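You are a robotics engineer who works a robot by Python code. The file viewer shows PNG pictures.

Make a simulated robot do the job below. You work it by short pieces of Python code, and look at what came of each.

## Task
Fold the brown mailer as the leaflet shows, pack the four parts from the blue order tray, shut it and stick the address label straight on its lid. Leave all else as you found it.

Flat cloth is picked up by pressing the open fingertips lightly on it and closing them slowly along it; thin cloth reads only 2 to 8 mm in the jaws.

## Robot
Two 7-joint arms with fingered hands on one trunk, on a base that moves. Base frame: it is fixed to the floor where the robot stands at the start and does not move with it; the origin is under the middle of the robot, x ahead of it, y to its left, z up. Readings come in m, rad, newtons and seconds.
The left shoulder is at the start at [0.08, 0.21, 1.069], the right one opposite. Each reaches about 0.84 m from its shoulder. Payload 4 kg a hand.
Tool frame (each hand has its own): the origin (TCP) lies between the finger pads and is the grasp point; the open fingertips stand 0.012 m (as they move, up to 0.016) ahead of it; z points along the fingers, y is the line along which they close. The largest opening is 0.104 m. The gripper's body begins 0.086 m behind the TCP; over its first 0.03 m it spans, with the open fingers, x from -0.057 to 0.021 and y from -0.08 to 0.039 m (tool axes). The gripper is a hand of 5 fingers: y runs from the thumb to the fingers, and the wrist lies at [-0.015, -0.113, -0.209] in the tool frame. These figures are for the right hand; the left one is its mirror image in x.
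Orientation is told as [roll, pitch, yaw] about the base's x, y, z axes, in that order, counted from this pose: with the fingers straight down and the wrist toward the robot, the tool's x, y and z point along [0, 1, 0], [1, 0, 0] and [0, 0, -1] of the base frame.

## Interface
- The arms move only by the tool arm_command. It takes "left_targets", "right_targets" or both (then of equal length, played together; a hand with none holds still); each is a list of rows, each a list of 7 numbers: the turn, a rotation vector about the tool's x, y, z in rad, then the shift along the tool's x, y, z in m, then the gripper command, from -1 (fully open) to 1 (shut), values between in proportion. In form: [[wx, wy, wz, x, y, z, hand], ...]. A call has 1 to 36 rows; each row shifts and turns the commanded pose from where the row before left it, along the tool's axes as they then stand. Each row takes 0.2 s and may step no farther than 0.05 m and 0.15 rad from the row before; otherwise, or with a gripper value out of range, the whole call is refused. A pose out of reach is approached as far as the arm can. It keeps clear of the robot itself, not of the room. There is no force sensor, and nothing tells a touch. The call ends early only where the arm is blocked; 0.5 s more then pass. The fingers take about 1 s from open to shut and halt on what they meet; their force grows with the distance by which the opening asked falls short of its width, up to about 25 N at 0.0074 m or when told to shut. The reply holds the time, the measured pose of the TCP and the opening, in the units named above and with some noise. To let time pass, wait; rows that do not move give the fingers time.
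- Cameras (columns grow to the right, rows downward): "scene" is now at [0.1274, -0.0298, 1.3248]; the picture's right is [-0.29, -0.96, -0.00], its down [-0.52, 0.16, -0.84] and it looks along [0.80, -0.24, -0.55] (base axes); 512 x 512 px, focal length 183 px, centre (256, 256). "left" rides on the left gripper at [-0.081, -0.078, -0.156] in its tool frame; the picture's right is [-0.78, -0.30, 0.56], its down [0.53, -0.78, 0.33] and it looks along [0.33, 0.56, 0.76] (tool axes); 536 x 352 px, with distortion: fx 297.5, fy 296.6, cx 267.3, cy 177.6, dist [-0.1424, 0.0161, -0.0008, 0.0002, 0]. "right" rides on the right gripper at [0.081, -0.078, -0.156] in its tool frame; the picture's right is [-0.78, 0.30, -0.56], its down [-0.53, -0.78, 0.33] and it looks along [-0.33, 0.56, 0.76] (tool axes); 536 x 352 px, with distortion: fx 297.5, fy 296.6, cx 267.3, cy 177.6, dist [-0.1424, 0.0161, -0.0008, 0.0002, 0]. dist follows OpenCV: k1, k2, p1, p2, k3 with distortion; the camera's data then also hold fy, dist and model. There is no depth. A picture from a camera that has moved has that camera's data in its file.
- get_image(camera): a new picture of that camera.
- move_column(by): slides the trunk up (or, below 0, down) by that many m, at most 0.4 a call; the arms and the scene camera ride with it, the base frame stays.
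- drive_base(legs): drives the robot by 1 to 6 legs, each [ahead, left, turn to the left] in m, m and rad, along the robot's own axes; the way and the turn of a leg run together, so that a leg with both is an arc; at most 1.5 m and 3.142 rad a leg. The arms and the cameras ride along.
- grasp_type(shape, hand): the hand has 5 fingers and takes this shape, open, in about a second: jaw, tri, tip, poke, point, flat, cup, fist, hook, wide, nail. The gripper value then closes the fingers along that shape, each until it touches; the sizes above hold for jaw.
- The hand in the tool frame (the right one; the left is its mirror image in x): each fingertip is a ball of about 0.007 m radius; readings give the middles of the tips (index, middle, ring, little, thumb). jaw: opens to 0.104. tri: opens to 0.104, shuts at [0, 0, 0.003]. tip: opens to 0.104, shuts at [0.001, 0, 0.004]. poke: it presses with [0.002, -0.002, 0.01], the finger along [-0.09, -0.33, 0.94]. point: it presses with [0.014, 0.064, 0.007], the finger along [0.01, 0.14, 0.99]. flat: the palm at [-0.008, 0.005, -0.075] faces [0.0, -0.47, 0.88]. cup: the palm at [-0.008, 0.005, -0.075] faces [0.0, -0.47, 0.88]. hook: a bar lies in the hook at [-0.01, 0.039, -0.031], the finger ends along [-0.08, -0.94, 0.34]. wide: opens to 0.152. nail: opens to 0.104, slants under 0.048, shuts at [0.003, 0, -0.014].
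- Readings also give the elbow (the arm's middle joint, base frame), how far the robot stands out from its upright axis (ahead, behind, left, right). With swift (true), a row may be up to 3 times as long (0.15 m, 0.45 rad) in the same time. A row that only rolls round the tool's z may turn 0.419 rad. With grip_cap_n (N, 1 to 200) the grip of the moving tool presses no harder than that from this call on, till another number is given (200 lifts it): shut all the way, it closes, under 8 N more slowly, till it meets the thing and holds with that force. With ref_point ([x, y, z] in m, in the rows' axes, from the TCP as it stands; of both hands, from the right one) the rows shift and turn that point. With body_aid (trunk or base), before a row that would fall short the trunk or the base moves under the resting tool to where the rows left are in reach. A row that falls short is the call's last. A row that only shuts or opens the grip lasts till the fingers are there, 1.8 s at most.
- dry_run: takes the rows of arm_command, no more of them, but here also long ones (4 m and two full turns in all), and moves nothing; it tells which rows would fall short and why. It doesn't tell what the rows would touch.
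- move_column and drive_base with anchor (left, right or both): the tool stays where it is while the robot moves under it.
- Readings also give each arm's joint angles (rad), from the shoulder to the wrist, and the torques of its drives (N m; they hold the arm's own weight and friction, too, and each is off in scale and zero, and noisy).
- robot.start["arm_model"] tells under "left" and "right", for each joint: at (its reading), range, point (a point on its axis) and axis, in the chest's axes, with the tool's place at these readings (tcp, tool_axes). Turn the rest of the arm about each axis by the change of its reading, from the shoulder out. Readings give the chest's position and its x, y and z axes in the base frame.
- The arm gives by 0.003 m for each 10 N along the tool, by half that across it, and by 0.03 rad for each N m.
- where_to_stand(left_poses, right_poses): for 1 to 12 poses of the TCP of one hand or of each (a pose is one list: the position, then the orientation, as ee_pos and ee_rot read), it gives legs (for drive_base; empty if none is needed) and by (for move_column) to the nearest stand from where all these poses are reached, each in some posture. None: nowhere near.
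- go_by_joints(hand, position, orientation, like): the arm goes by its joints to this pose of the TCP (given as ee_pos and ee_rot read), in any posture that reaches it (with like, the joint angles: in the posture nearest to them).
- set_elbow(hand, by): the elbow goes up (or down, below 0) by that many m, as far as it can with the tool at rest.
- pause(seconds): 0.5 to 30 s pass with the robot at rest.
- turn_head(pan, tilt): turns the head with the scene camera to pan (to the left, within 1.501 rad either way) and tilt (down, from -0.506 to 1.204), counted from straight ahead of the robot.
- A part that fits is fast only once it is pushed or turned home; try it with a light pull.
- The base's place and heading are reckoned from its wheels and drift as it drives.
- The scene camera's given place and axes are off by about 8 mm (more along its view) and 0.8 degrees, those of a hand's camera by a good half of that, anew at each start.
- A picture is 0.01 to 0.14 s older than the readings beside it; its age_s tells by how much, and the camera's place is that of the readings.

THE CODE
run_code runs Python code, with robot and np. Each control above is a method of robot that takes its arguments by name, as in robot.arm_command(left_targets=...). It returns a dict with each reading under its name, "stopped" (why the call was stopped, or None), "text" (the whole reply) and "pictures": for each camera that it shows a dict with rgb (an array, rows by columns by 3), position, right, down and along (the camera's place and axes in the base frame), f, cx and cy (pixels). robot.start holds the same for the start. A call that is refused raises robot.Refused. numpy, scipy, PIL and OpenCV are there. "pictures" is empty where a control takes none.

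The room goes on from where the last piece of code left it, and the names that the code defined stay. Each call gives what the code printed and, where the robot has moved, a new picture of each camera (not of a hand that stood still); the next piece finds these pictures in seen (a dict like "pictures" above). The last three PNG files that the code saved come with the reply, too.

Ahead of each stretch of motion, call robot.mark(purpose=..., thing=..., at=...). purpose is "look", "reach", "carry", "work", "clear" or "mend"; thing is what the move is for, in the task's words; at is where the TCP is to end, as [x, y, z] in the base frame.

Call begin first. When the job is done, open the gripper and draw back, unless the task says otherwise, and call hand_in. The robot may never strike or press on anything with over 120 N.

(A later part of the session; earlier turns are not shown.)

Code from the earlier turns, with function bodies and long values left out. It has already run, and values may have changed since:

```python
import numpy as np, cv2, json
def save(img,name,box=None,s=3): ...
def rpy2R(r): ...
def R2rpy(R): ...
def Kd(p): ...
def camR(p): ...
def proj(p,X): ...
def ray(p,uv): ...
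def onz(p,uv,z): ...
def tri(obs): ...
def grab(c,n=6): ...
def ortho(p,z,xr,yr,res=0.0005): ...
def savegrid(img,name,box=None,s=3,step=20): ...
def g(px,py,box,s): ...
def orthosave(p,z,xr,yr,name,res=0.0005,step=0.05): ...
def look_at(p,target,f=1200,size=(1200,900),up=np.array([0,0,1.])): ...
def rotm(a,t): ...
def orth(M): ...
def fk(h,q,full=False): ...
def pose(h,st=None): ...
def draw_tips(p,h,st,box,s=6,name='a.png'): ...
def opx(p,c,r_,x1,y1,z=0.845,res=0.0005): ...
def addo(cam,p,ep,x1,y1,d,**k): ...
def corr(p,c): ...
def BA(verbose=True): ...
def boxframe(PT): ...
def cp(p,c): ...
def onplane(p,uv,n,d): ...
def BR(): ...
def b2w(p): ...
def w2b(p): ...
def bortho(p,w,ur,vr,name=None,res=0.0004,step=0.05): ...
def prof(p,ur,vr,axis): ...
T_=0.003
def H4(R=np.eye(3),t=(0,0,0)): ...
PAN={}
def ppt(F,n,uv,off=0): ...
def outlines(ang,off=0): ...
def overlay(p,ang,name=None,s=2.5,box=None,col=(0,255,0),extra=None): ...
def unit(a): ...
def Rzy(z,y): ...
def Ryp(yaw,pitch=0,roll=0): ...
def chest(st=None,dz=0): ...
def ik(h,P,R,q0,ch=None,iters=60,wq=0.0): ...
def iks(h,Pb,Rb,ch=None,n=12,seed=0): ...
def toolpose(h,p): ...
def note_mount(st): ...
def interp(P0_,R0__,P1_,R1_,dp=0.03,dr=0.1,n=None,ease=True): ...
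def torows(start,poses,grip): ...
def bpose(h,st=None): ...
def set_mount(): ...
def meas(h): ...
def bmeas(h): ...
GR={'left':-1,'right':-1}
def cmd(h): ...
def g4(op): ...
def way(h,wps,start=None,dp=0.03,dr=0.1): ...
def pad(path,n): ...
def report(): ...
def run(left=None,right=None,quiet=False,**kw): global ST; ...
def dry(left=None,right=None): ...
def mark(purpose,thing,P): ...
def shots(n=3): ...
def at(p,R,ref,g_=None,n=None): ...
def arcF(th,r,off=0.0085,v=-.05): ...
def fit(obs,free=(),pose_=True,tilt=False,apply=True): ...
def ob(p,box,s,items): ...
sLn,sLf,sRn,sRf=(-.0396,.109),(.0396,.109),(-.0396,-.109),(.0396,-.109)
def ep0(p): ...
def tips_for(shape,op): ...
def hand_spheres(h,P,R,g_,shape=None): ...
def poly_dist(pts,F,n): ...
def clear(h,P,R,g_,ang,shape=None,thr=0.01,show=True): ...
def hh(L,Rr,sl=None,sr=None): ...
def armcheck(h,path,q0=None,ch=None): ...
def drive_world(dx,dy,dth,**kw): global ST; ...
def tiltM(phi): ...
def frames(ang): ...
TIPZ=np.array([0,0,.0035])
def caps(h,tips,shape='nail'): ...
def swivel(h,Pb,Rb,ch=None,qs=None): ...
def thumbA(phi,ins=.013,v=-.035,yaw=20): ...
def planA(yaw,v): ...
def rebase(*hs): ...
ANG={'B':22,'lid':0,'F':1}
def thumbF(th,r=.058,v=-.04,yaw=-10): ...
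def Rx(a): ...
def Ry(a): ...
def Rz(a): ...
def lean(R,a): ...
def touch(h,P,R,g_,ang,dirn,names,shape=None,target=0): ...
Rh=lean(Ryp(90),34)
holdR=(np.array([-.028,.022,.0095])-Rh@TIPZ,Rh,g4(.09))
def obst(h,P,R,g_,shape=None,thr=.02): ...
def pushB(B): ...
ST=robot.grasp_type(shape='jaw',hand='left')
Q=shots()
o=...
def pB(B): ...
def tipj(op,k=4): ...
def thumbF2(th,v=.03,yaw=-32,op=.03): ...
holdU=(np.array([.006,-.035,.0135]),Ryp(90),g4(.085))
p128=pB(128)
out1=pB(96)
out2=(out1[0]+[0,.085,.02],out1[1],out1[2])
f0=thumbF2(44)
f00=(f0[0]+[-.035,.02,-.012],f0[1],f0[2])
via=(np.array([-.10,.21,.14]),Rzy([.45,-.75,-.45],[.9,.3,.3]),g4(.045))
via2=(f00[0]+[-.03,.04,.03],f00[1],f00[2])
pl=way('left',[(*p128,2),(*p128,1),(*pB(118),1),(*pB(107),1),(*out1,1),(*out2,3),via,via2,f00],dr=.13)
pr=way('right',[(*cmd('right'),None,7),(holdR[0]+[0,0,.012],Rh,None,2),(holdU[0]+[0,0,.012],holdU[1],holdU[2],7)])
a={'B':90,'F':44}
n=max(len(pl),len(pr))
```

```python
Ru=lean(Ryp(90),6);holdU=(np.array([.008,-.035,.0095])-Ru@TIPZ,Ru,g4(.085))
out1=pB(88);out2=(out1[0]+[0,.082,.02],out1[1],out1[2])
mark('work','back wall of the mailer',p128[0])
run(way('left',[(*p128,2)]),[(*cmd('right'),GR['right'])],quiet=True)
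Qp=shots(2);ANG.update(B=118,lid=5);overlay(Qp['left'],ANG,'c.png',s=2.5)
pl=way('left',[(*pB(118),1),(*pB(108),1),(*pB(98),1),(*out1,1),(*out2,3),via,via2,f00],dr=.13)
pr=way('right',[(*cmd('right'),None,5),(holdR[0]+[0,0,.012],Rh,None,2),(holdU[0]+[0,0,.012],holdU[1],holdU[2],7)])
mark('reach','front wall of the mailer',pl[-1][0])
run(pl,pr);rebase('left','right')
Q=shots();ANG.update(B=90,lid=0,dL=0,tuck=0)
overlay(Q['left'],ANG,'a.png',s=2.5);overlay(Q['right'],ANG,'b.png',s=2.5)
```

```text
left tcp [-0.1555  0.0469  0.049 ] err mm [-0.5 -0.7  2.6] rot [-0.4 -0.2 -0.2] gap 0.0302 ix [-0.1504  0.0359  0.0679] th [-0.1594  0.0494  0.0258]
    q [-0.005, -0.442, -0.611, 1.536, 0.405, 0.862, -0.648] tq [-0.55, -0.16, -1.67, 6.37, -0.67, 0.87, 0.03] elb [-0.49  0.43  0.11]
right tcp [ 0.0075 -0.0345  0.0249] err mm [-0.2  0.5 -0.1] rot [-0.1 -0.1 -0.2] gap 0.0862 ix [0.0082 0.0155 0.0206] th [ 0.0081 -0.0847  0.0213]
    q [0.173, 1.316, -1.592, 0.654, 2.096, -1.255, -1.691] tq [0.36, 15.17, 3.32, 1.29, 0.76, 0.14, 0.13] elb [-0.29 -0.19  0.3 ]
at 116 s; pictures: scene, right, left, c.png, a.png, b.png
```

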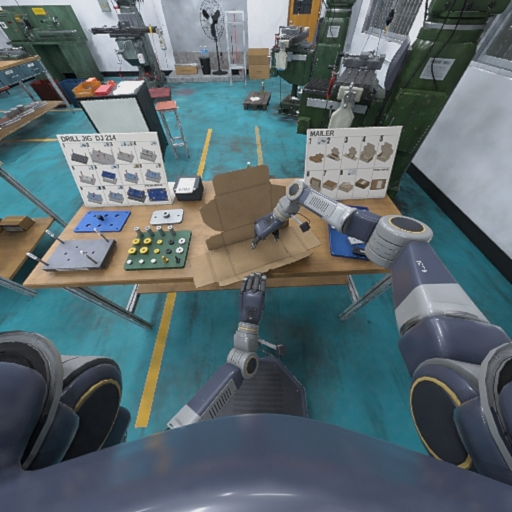

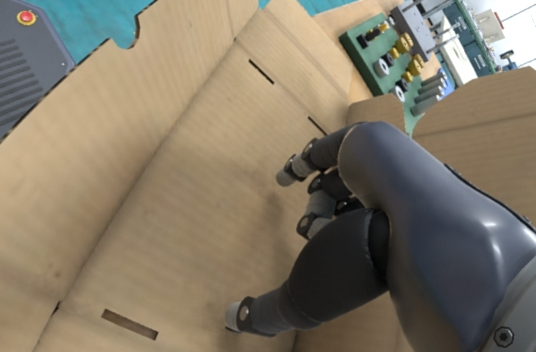

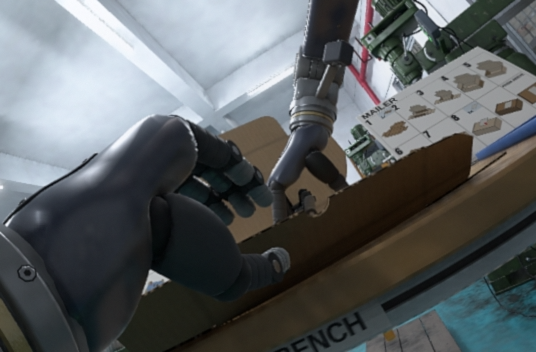

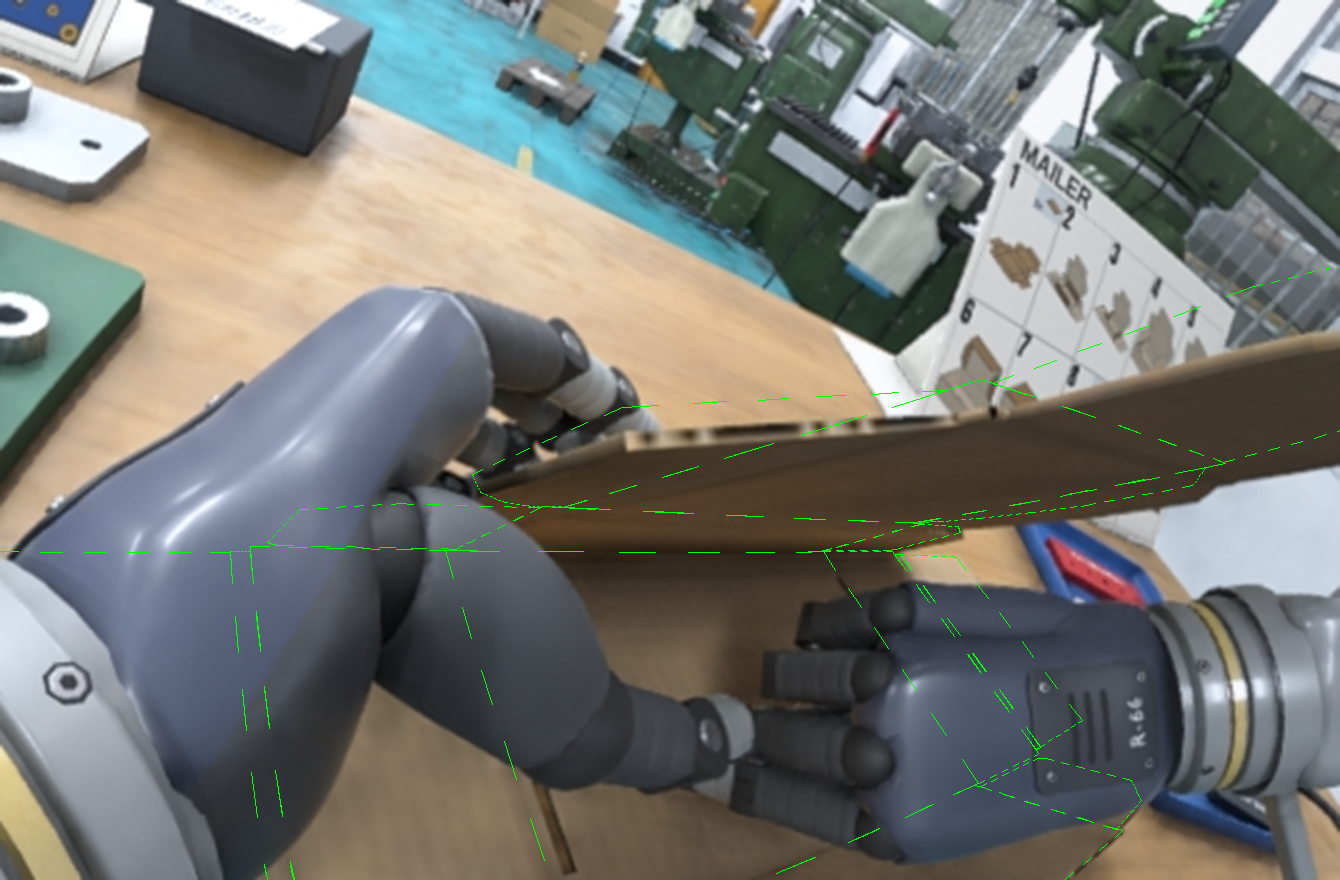

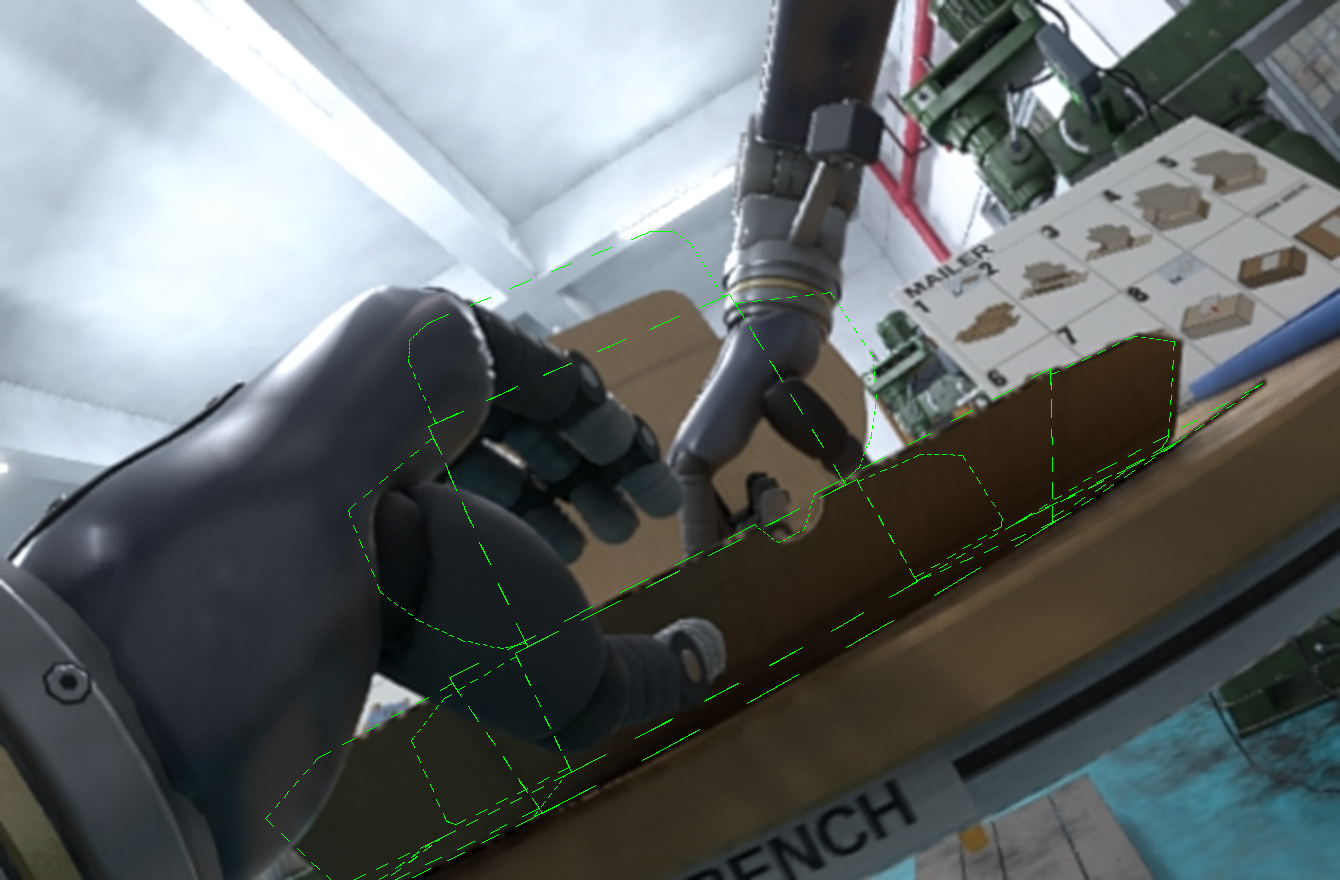

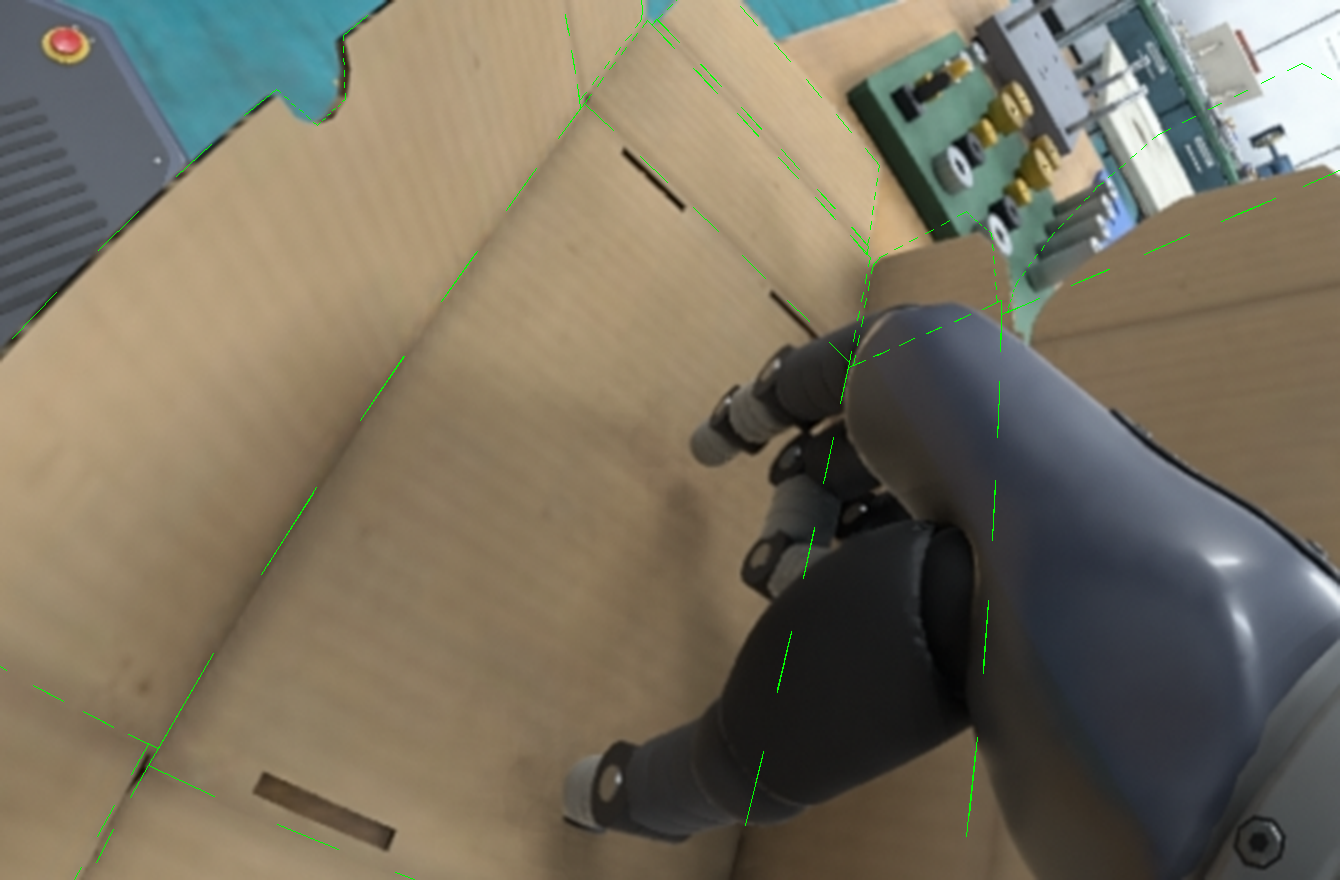

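```python
ANG.update(B=75)
savegrid(Q['scene']['rgb'],'a.png',(170,140,350,310),7)
o=ob(Q['right'],(0,0),2.5,[((324,811),'base',sRn,0),((654,179),'base',sLn,0),((343,38),'F',(-.146,.011)),((277,90),'F',(-.146,-.011)),((981,233),'eBL',(.1275,.1825)),((1187,197),'dL',(.21,.167)),((1322,166),'dL',(.263,.167)),((876,263),'eBL',(.079,.181)),((1200,304),'lid',((.15,.1044),(.29,.1044)))])+ob(Q['left'],(0,0),2.5,[((600,314),'tuck',((.357,0),(.357,-.1)),0),((650,351),'lid',((.2906,0),(.2906,-.1))),((1183,341),'eFR',(-.1275,-.1825),0)])
fit(o,['B','lid','F','tuck'])
overlay(Q['scene'],ANG,'b.png',s=7,box=(170,140,350,310))
```

```text
shift mm (box) [ 0.3 -0.8  0. ] dyaw -0.5 tilt [ 0. -0.] {'B': np.float64(77.5), 'lid': np.float64(0.8), 'F': np.float64(42.4), 'tuck': np.float64(-7.2)} res [-0.1 -0.4 -0.3  2.3 -0.  -0.9 -0.6 -0.2 -0.9  0.4 -1.7  0.4  2.3 -2.7
  0.8  1.  -0.7  0.  -4.8 -1.5  0.2]
at 116 s; pictures: a.png, b.png
```

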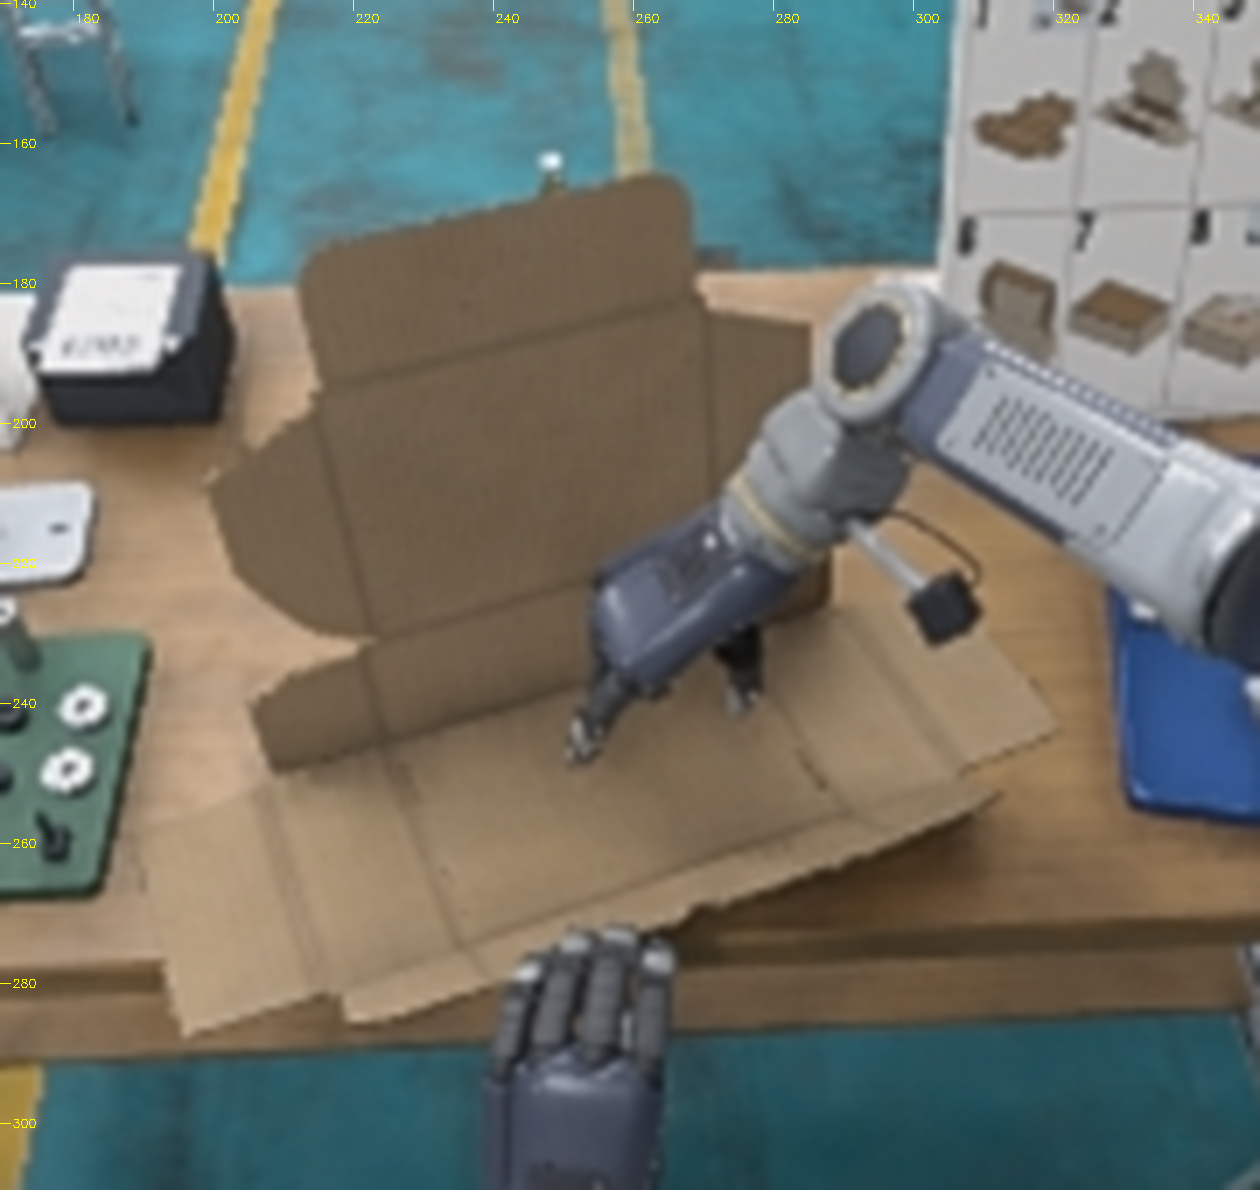

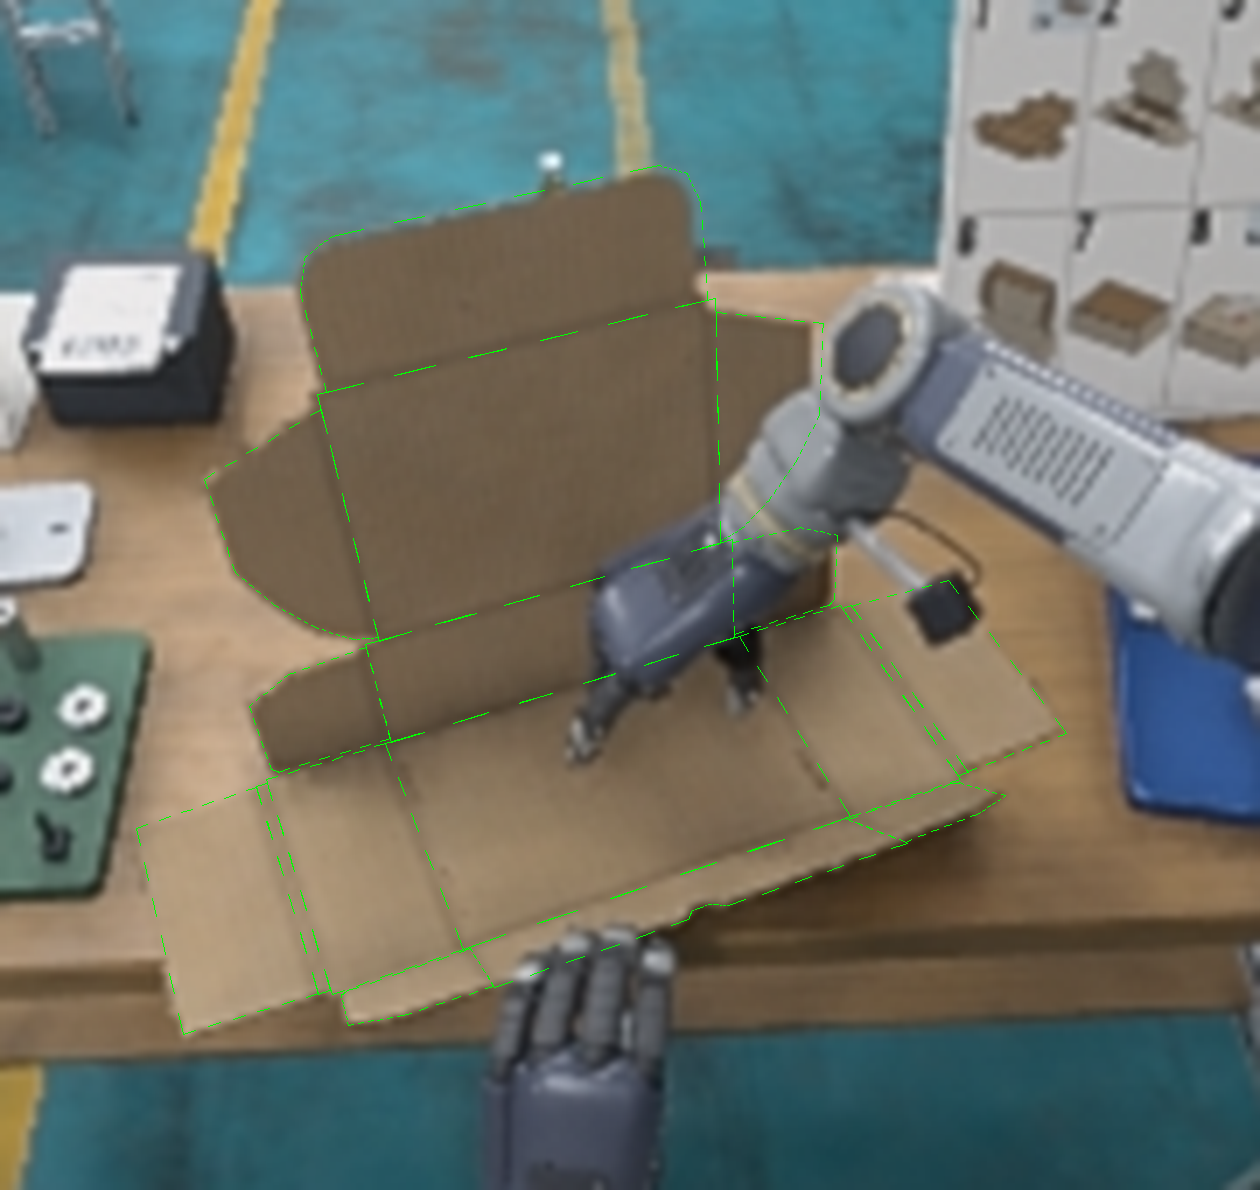

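```python
ANG.update(B=76,lid=0,tuck=0,F=43)
holdU=(np.array([.016,-.037,.0095])-Ru@TIPZ,Ru,g4(.085))
ths=[43,52,62,72,82,92,102,112,121,129,137]
fw=[thumbF2(t) for t in ths]
print([hh(w,holdU) for w in fw[-3:]],clear('right',*holdU,ANG|{'F':137},thr=.025),clear('left',*fw[-1],ANG|{'F':137}))
pl=way('left',[(*cmd('left'),None,1),(fw[0][0]+[-.006,0,-.004],fw[0][1],None,3)])+fw
pr=way('right',[(holdU[0]+[0,0,.004],Ru,None,1),(holdU[0]+[0,0,-.0075],Ru,None,2)])
mark('work','front wall of the mailer',pl[-1][0])
run(pl,pr);print(ST['right_fingertips'],ST['left_fingertips'])
Q=shots();ANG.update(F=134)
overlay(Q['left'],ANG,'a.png',s=2.5);overlay(Q['right'],ANG,'b.png',s=2.5)
```

```text
[30, 24, 20] {'base': (0, [0, -49, 3]), 'F': (21, [2, 49, -43]), 'SR': (22, [0, -49, 3]), 'table': (3, [0, 50, 3])} {'F': (1, [0, -22, 2])}
left tcp [-0.0362  0.0269  0.0685] err mm [-1.7  0.1  0.9] rot [-0.   0.2 -0.4] gap 0.0292 ix [-0.03    0.0151  0.0865] th [-0.0421  0.0295  0.05  ]
    q [0.147, -0.173, -0.599, 1.541, 0.541, 0.494, -0.646] tq [1.69, 3.58, -0.25, 5.49, -0.14, 1.06, -0.2] elb [-0.43  0.39  0.08]
right tcp [ 0.0158 -0.0371  0.0107] err mm [ 0.1 -0.1  5.2] rot [-0.  -0.6  0.2] gap 0.0858 ix [0.0161 0.013  0.0065] th [ 0.0177 -0.0888  0.0086]
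    q [0.113, 1.292, -1.566, 0.529, 2.1, -1.272, -1.766] tq [-0.37, 10.22, -0.25, 0.8, -0.27, -0.63, 0.16] elb [-0.29 -0.18  0.29]
[[-0.0001, 0.0501, 0.0042], [-0.0089, -0.0034, -0.0474], [-0.0255, -0.0069, -0.0549], [-0.0367, -0.0095, -0.0618], [-0.0015, -0.0517, 0.0023]] [[-0.0066, 0.0211, 0.0032], [0.0108, 0.0216, 0.0043], [0.0278, 0.0228, -0.0004], [0.041, 0.0255, -0.0122], [-0.0009, -0.0195, 0.0017]]
at 119 s; pictures: scene, right, left, a.png, b.png
```

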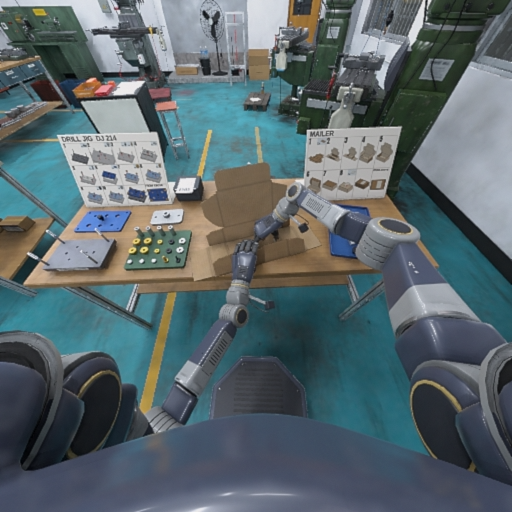

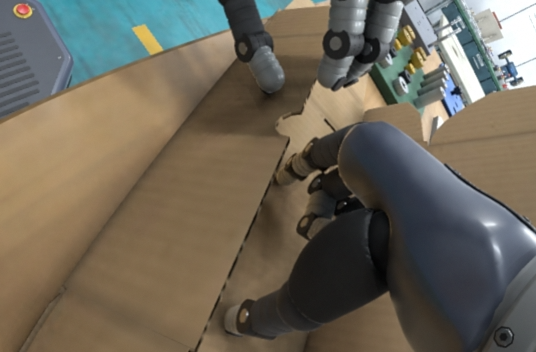

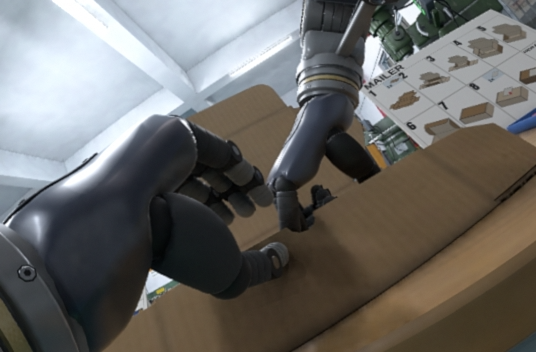

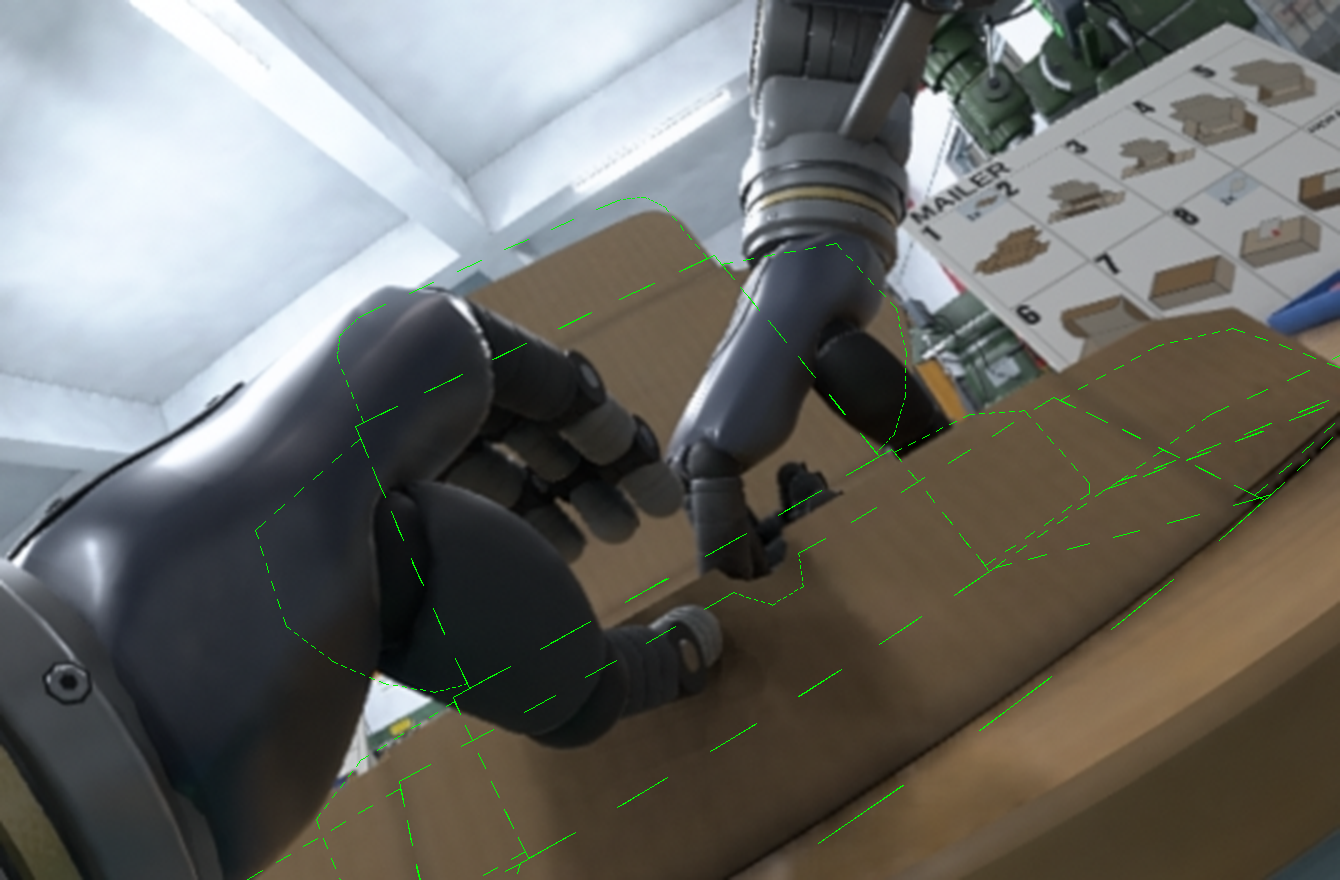

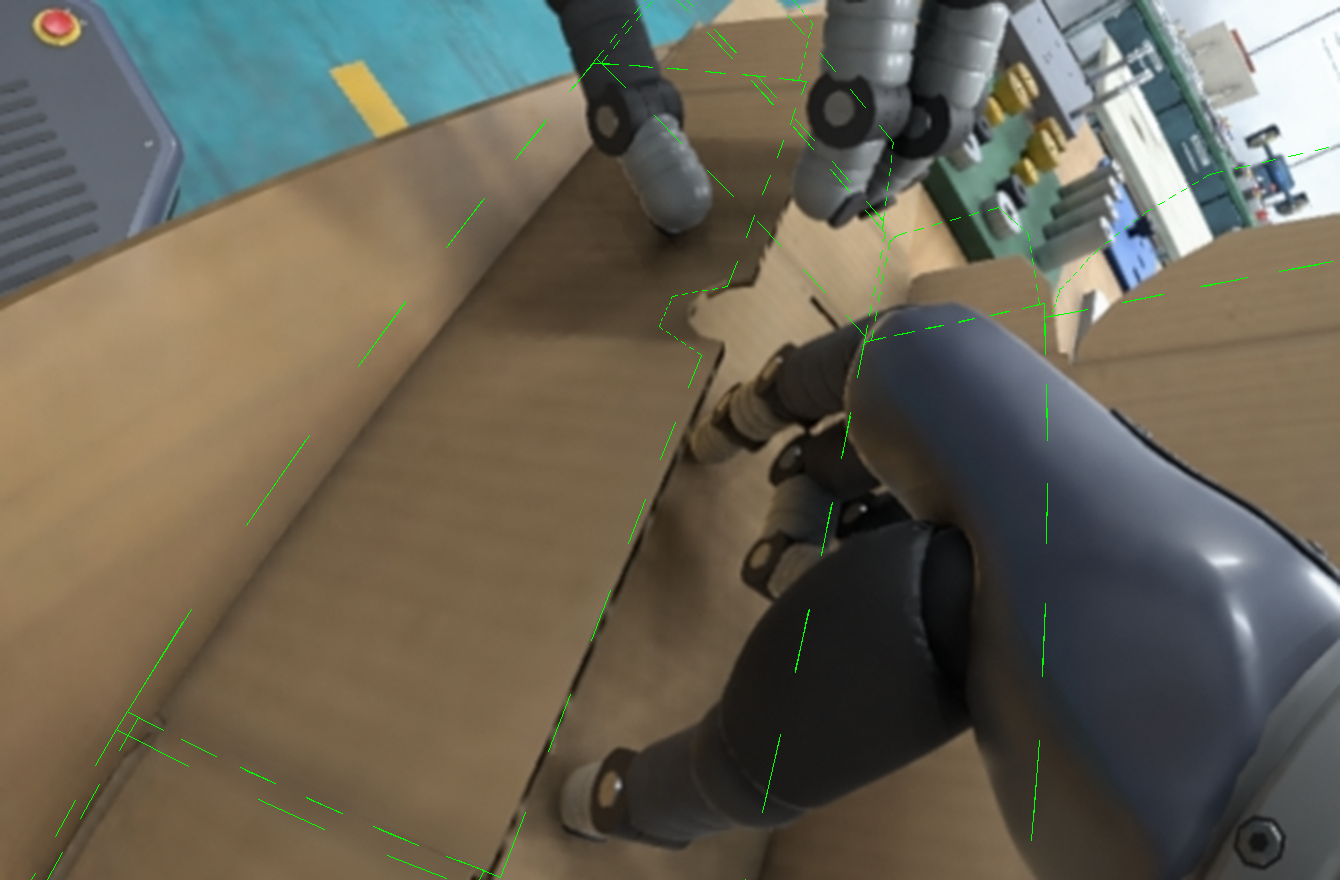

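```python
o=ob(Q['right'],(0,0),2.5,[((755,285),'F',(-.146,.011),-.0013),((722,343),'F',(-.146,-.011),-.0013),((478,872),'F',(-.146,-.112),-.0013),((160,722),'base',(-.076,-.113),0),((813,298),'base',(.024,.109)),((1022,256),'eBL',(.1275,.1825)),((1218,232),'dL',(.21,.167)),((913,278),'eBL',(.079,.181))])+ob(Q['left'],(0,0),2.5,[((1228,307),'eFR',(-.1275,-.1825),-.0013),((1000,700),'base',((-.0746,0),(-.0746,-.1)),-.0013),((800,835),'base',((-.0746,0),(-.0746,-.1)),-.0013),((640,306),'lid',((.2906,0),(.2906,-.1)))])
fit(o,['B','F']);report()
```

```text
shift mm (box) [11.  -2.8 -0. ] dyaw -3.11 tilt [-0. -0.] {'B': np.float64(74.0), 'F': np.float64(123.7)} res [ 0.7 -4.5  2.4 -1.2  5.7  2.7 -4.8 -1.1 -0.1  0.   0.1 -1.6  6.   0.5
  1.2 -0.8  3.7 -1.5 -1.  -0.8  0.6]
left tcp [-0.0487  0.027   0.0685] err mm [-1.7  0.1  0.9] rot [-0.   0.2 -0.4] gap 0.0292 ix [-0.0419  0.0157  0.0865] th [-0.0548  0.0294  0.05  ]
    q [0.147, -0.173, -0.599, 1.541, 0.541, 0.494, -0.646] tq [1.69, 3.58, -0.25, 5.49, -0.14, 1.06, -0.2] elb [-0.46  0.37  0.08]
right tcp [ 0.0066 -0.034   0.0107] err mm [ 0.1 -0.1  5.2] rot [ 0.  -0.6  0.2] gap 0.0858 ix [0.0042 0.0161 0.0065] th [ 0.0114 -0.0855  0.0086]
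    q [0.113, 1.292, -1.566, 0.529, 2.1, -1.272, -1.766] tq [-0.37, 10.22, -0.25, 0.8, -0.27, -0.63, 0.16] elb [-0.29 -0.19  0.29]
at 119 s; pictures: none, as the robot has not moved
```

```python
HZ=[0.0]
def _frames(ang):
    F={'base':np.eye(4)}
    for n,(par,hp,ax,o_) in PAN.items():
        if par is None: continue
        p=np.r_[hp,T_/2+HZ[0]];R_=rotm(ax,np.radians(ang.get(n,0)));F[n]=F[par]@H4(R_,p-R_@p)
    return F
for hz in(0,.0014,.003):
    HZ[0]=hz;print(hz);fit(o,['B','F'],apply=False);fit(o,['B','F'],tilt=True,apply=False)
HZ[0]=0
savegrid(Q['left']['rgb'],'a.png',(380,100,536,260),7);savegrid(Q['right']['rgb'],'b.png',(0,230,220,352),6)
```

```text
0
shift mm (box) [ 0. -0. -0.] dyaw -0.0 tilt [-0. -0.] {'B': np.float64(74.0), 'F': np.float64(123.7)} res [ 0.7 -4.5  2.4 -1.2  5.7  2.7 -4.8 -1.1 -0.1  0.   0.1 -1.6  6.   0.5
  1.2 -0.8  3.7 -1.5 -1.  -0.8  0.6]
shift mm (box) [ 1.6  0.6 -3.1] dyaw -0.06 tilt [0.5 1.2] {'B': np.float64(77.1), 'F': np.float64(121.1)} res [ 0.3 -3.9  1.7 -0.5  3.6  1.7 -1.4 -0.7 -1.   2.1 -2.  -0.5  3.1 -0.2
 -0.2  1.1  4.9  1.2 -2.8 -1.8 -0.2]
0.0014
shift mm (box) [-1.  -0.1 -0. ] dyaw 0.09 tilt [-0. -0.] {'B': np.float64(73.7), 'F': np.float64(125.7)} res [ 1.7 -5.1  3.5 -1.7  7.1  3.7 -6.8 -1.7 -0.9 -0.8  1.1 -1.8  7.1  0.6
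  2.  -1.1  3.2 -2.9 -1.5 -1.3  0.7]
shift mm (box) [ 1.3  0.8 -4.5] dyaw 0.04 tilt [0.8 1.8] {'B': np.float64(78.3), 'F': np.float64(121.8)} res [ 1.2 -4.4  2.4 -0.8  3.8  2.5 -1.6 -1.  -2.   2.  -1.8 -0.4  3.2 -0.5
  0.3  1.4  5.1  1.2 -4.1 -2.7 -0.4]
0.003
shift mm (box) [-2.2 -0.1 -0. ] dyaw 0.2 tilt [ 0. -0.] {'B': np.float64(73.3), 'F': np.float64(128.1)} res [ 2.8 -5.7  4.7 -2.2  8.8  4.8 -9.1 -2.6 -1.8 -1.8  2.1 -2.   8.3  0.9
  2.8 -1.5  2.6 -4.4 -2.1 -2.   0.7]
shift mm (box) [ 1.   1.1 -6. ] dyaw 0.15 tilt [1.2 2.4] {'B': np.float64(79.6), 'F': np.float64(122.5)} res [ 2.2 -5.   3.3 -1.1  4.   3.4 -1.8 -1.5 -3.1  1.9 -1.4 -0.3  3.4 -0.8
  0.8  1.7  5.4  1.1 -5.6 -3.8 -0.6]
at 119 s; pictures: a.png, b.png
```

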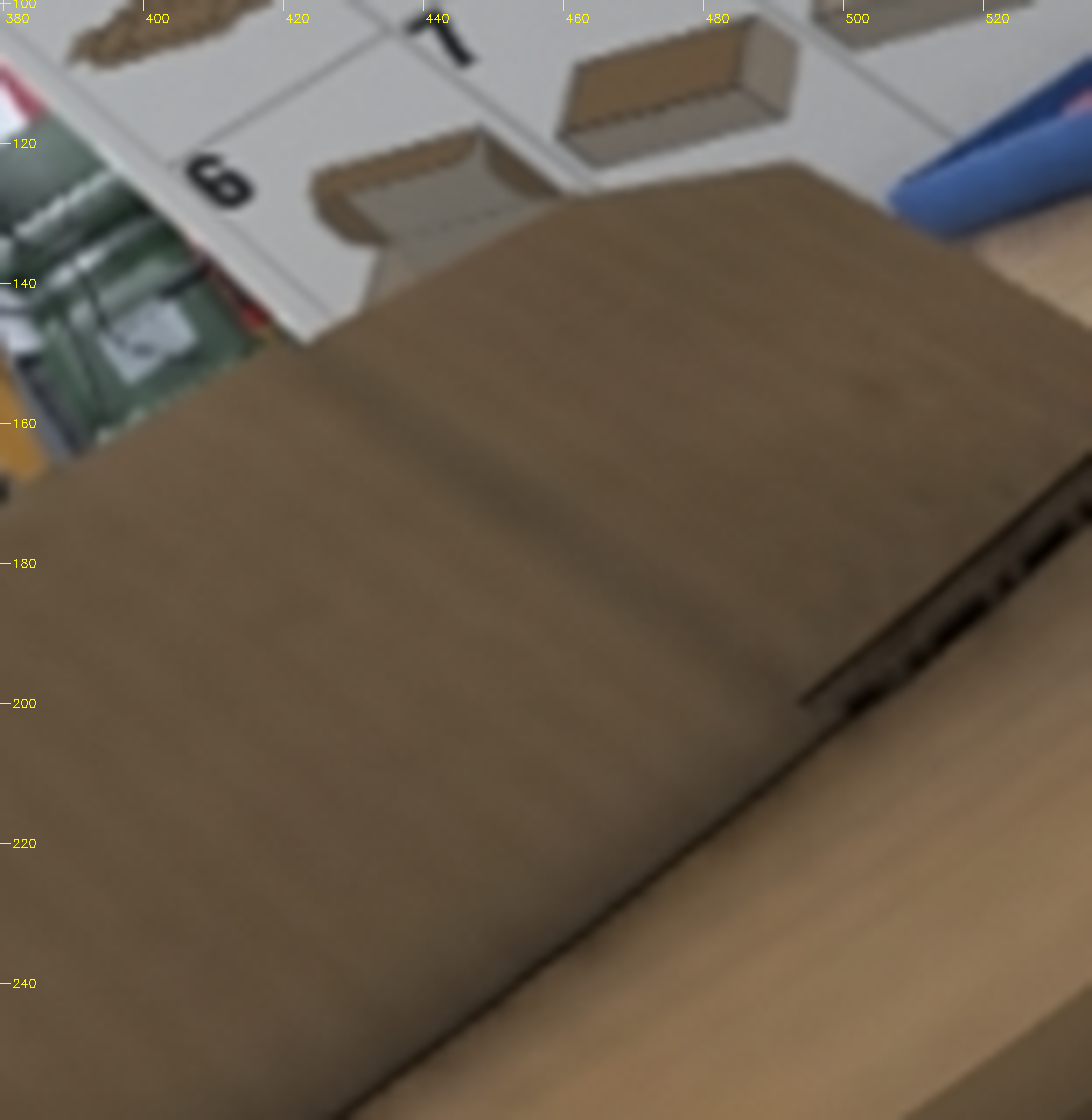

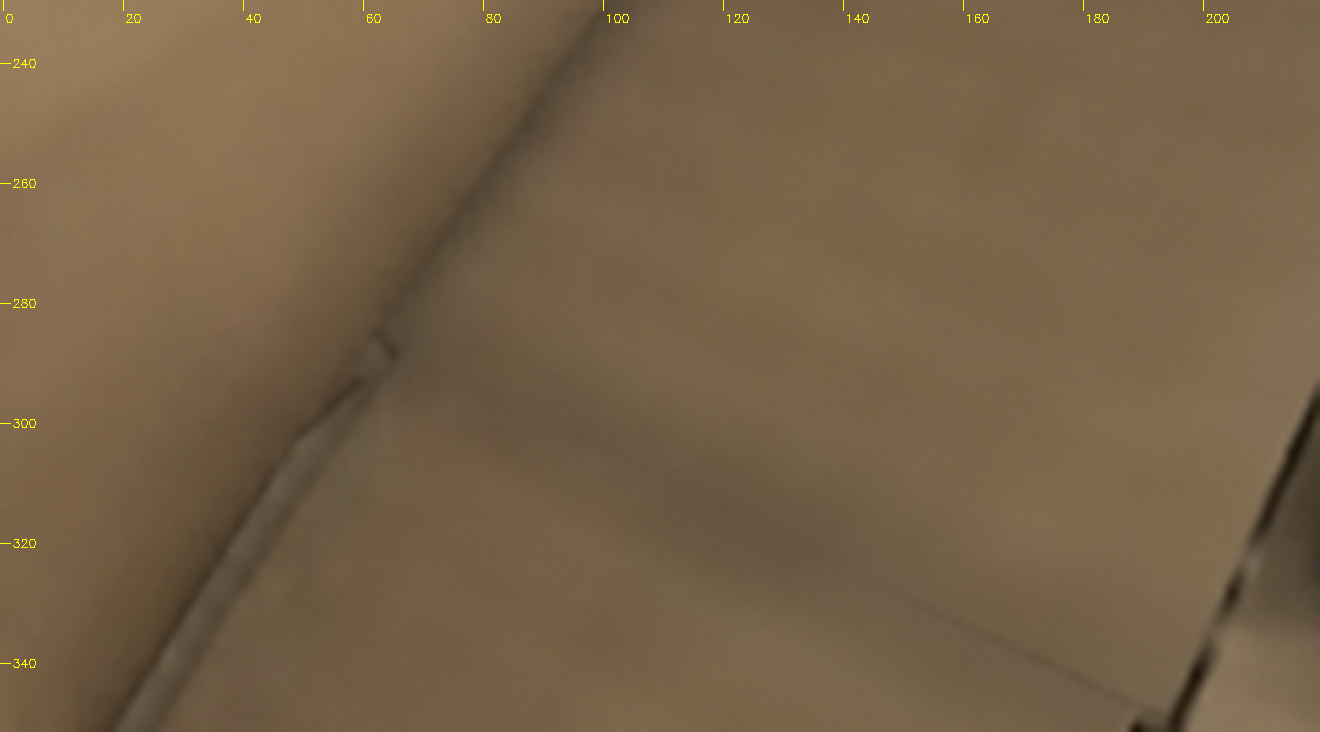

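```python
def thumbF3(th,r=.060,v=.022):
    p=ppt(frames({'F':th}),'F',(-.0746-r,v),-.009);return at(p,Ryp(-32,64),tipj(.03),g4(.03))
fw=[thumbF3(126,.056),thumbF3(133),thumbF3(140)]
hr=(*cmd('right'),GR['right']);print([hh(w,hr) for w in fw])
mark('work','front wall of the mailer',fw[-1][0])
run(fw+[fw[-1]],[(hr[0]+[0,0,-.002],hr[1],hr[2])])
Qp=shots(2);ANG.update(F=136);overlay(Qp['right'],ANG,'c.png',s=2.5)
pl=[thumbF3(t,.056) for t in(128,116,104,92,80)];pl+=way('left',[(pl[-1][0]+[-.02,.03,0],pl[-1][1],None,2)],start=pl[-1])
mark('clear','front wall of the mailer',pl[-1][0])
run(pl,[hr])
Q=shots();ANG.update(F=88)
overlay(Q['left'],ANG,'a.png',s=2.5);overlay(Q['right'],ANG,'b.png',s=2.5)
```

```text
[11, 4, -1]
left tcp [-0.0308  0.02    0.0706] err mm [-2.3  1.7  2.5] rot [-0.   0.2  0.3] gap 0.03 ix [-0.0239  0.008   0.0881] th [-0.037   0.0237  0.0488]
    q [0.15, -0.112, -0.572, 1.539, 0.541, 0.38, -0.607] tq [1.57, 3.58, -0.02, 4.9, -0.17, 0.61, -0.21] elb [-0.44  0.37  0.08]
right tcp [ 0.0053 -0.0328  0.0124] err mm [-1.2  1.1  9. ] rot [ 0.1 -0.6  0.1] gap 0.0811 ix [0.0045 0.011  0.0073] th [ 0.0099 -0.0772  0.0084]
    q [0.11, 1.292, -1.564, 0.524, 2.1, -1.274, -1.765] tq [-0.85, 7.81, -1.14, -0.04, -0.68, -0.13, -0.03] elb [-0.29 -0.19  0.29]
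left tcp [-0.1082  0.0494  0.0756] err mm [-0.9  1.1 -0.5] rot [ 0.2  0.1 -0.2] gap 0.0291 ix [-0.1003  0.0372  0.0932] th [-0.1152  0.0536  0.0532]
    q [-0.019, -0.389, -0.435, 1.733, 0.396, 0.449, -0.56] tq [0.31, 1.27, -1.83, 6.17, -0.3, 1.09, -0.03] elb [-0.51  0.4   0.1 ]
right tcp [ 0.0044 -0.0316  0.012 ] err mm [-2.1  2.3  6.6] rot [-0.1 -0.3  0.3] gap 0.0837 ix [0.0031 0.0157 0.0079] th [ 0.0087 -0.0781  0.0078]
    q [0.115, 1.292, -1.566, 0.539, 2.094, -1.272, -1.756] tq [0.78, 10.07, -0.16, -0.28, -0.53, 0.19, -0.04] elb [-0.28 -0.2   0.29]
at 123 s; pictures: scene, left, c.png, a.png, b.png
```

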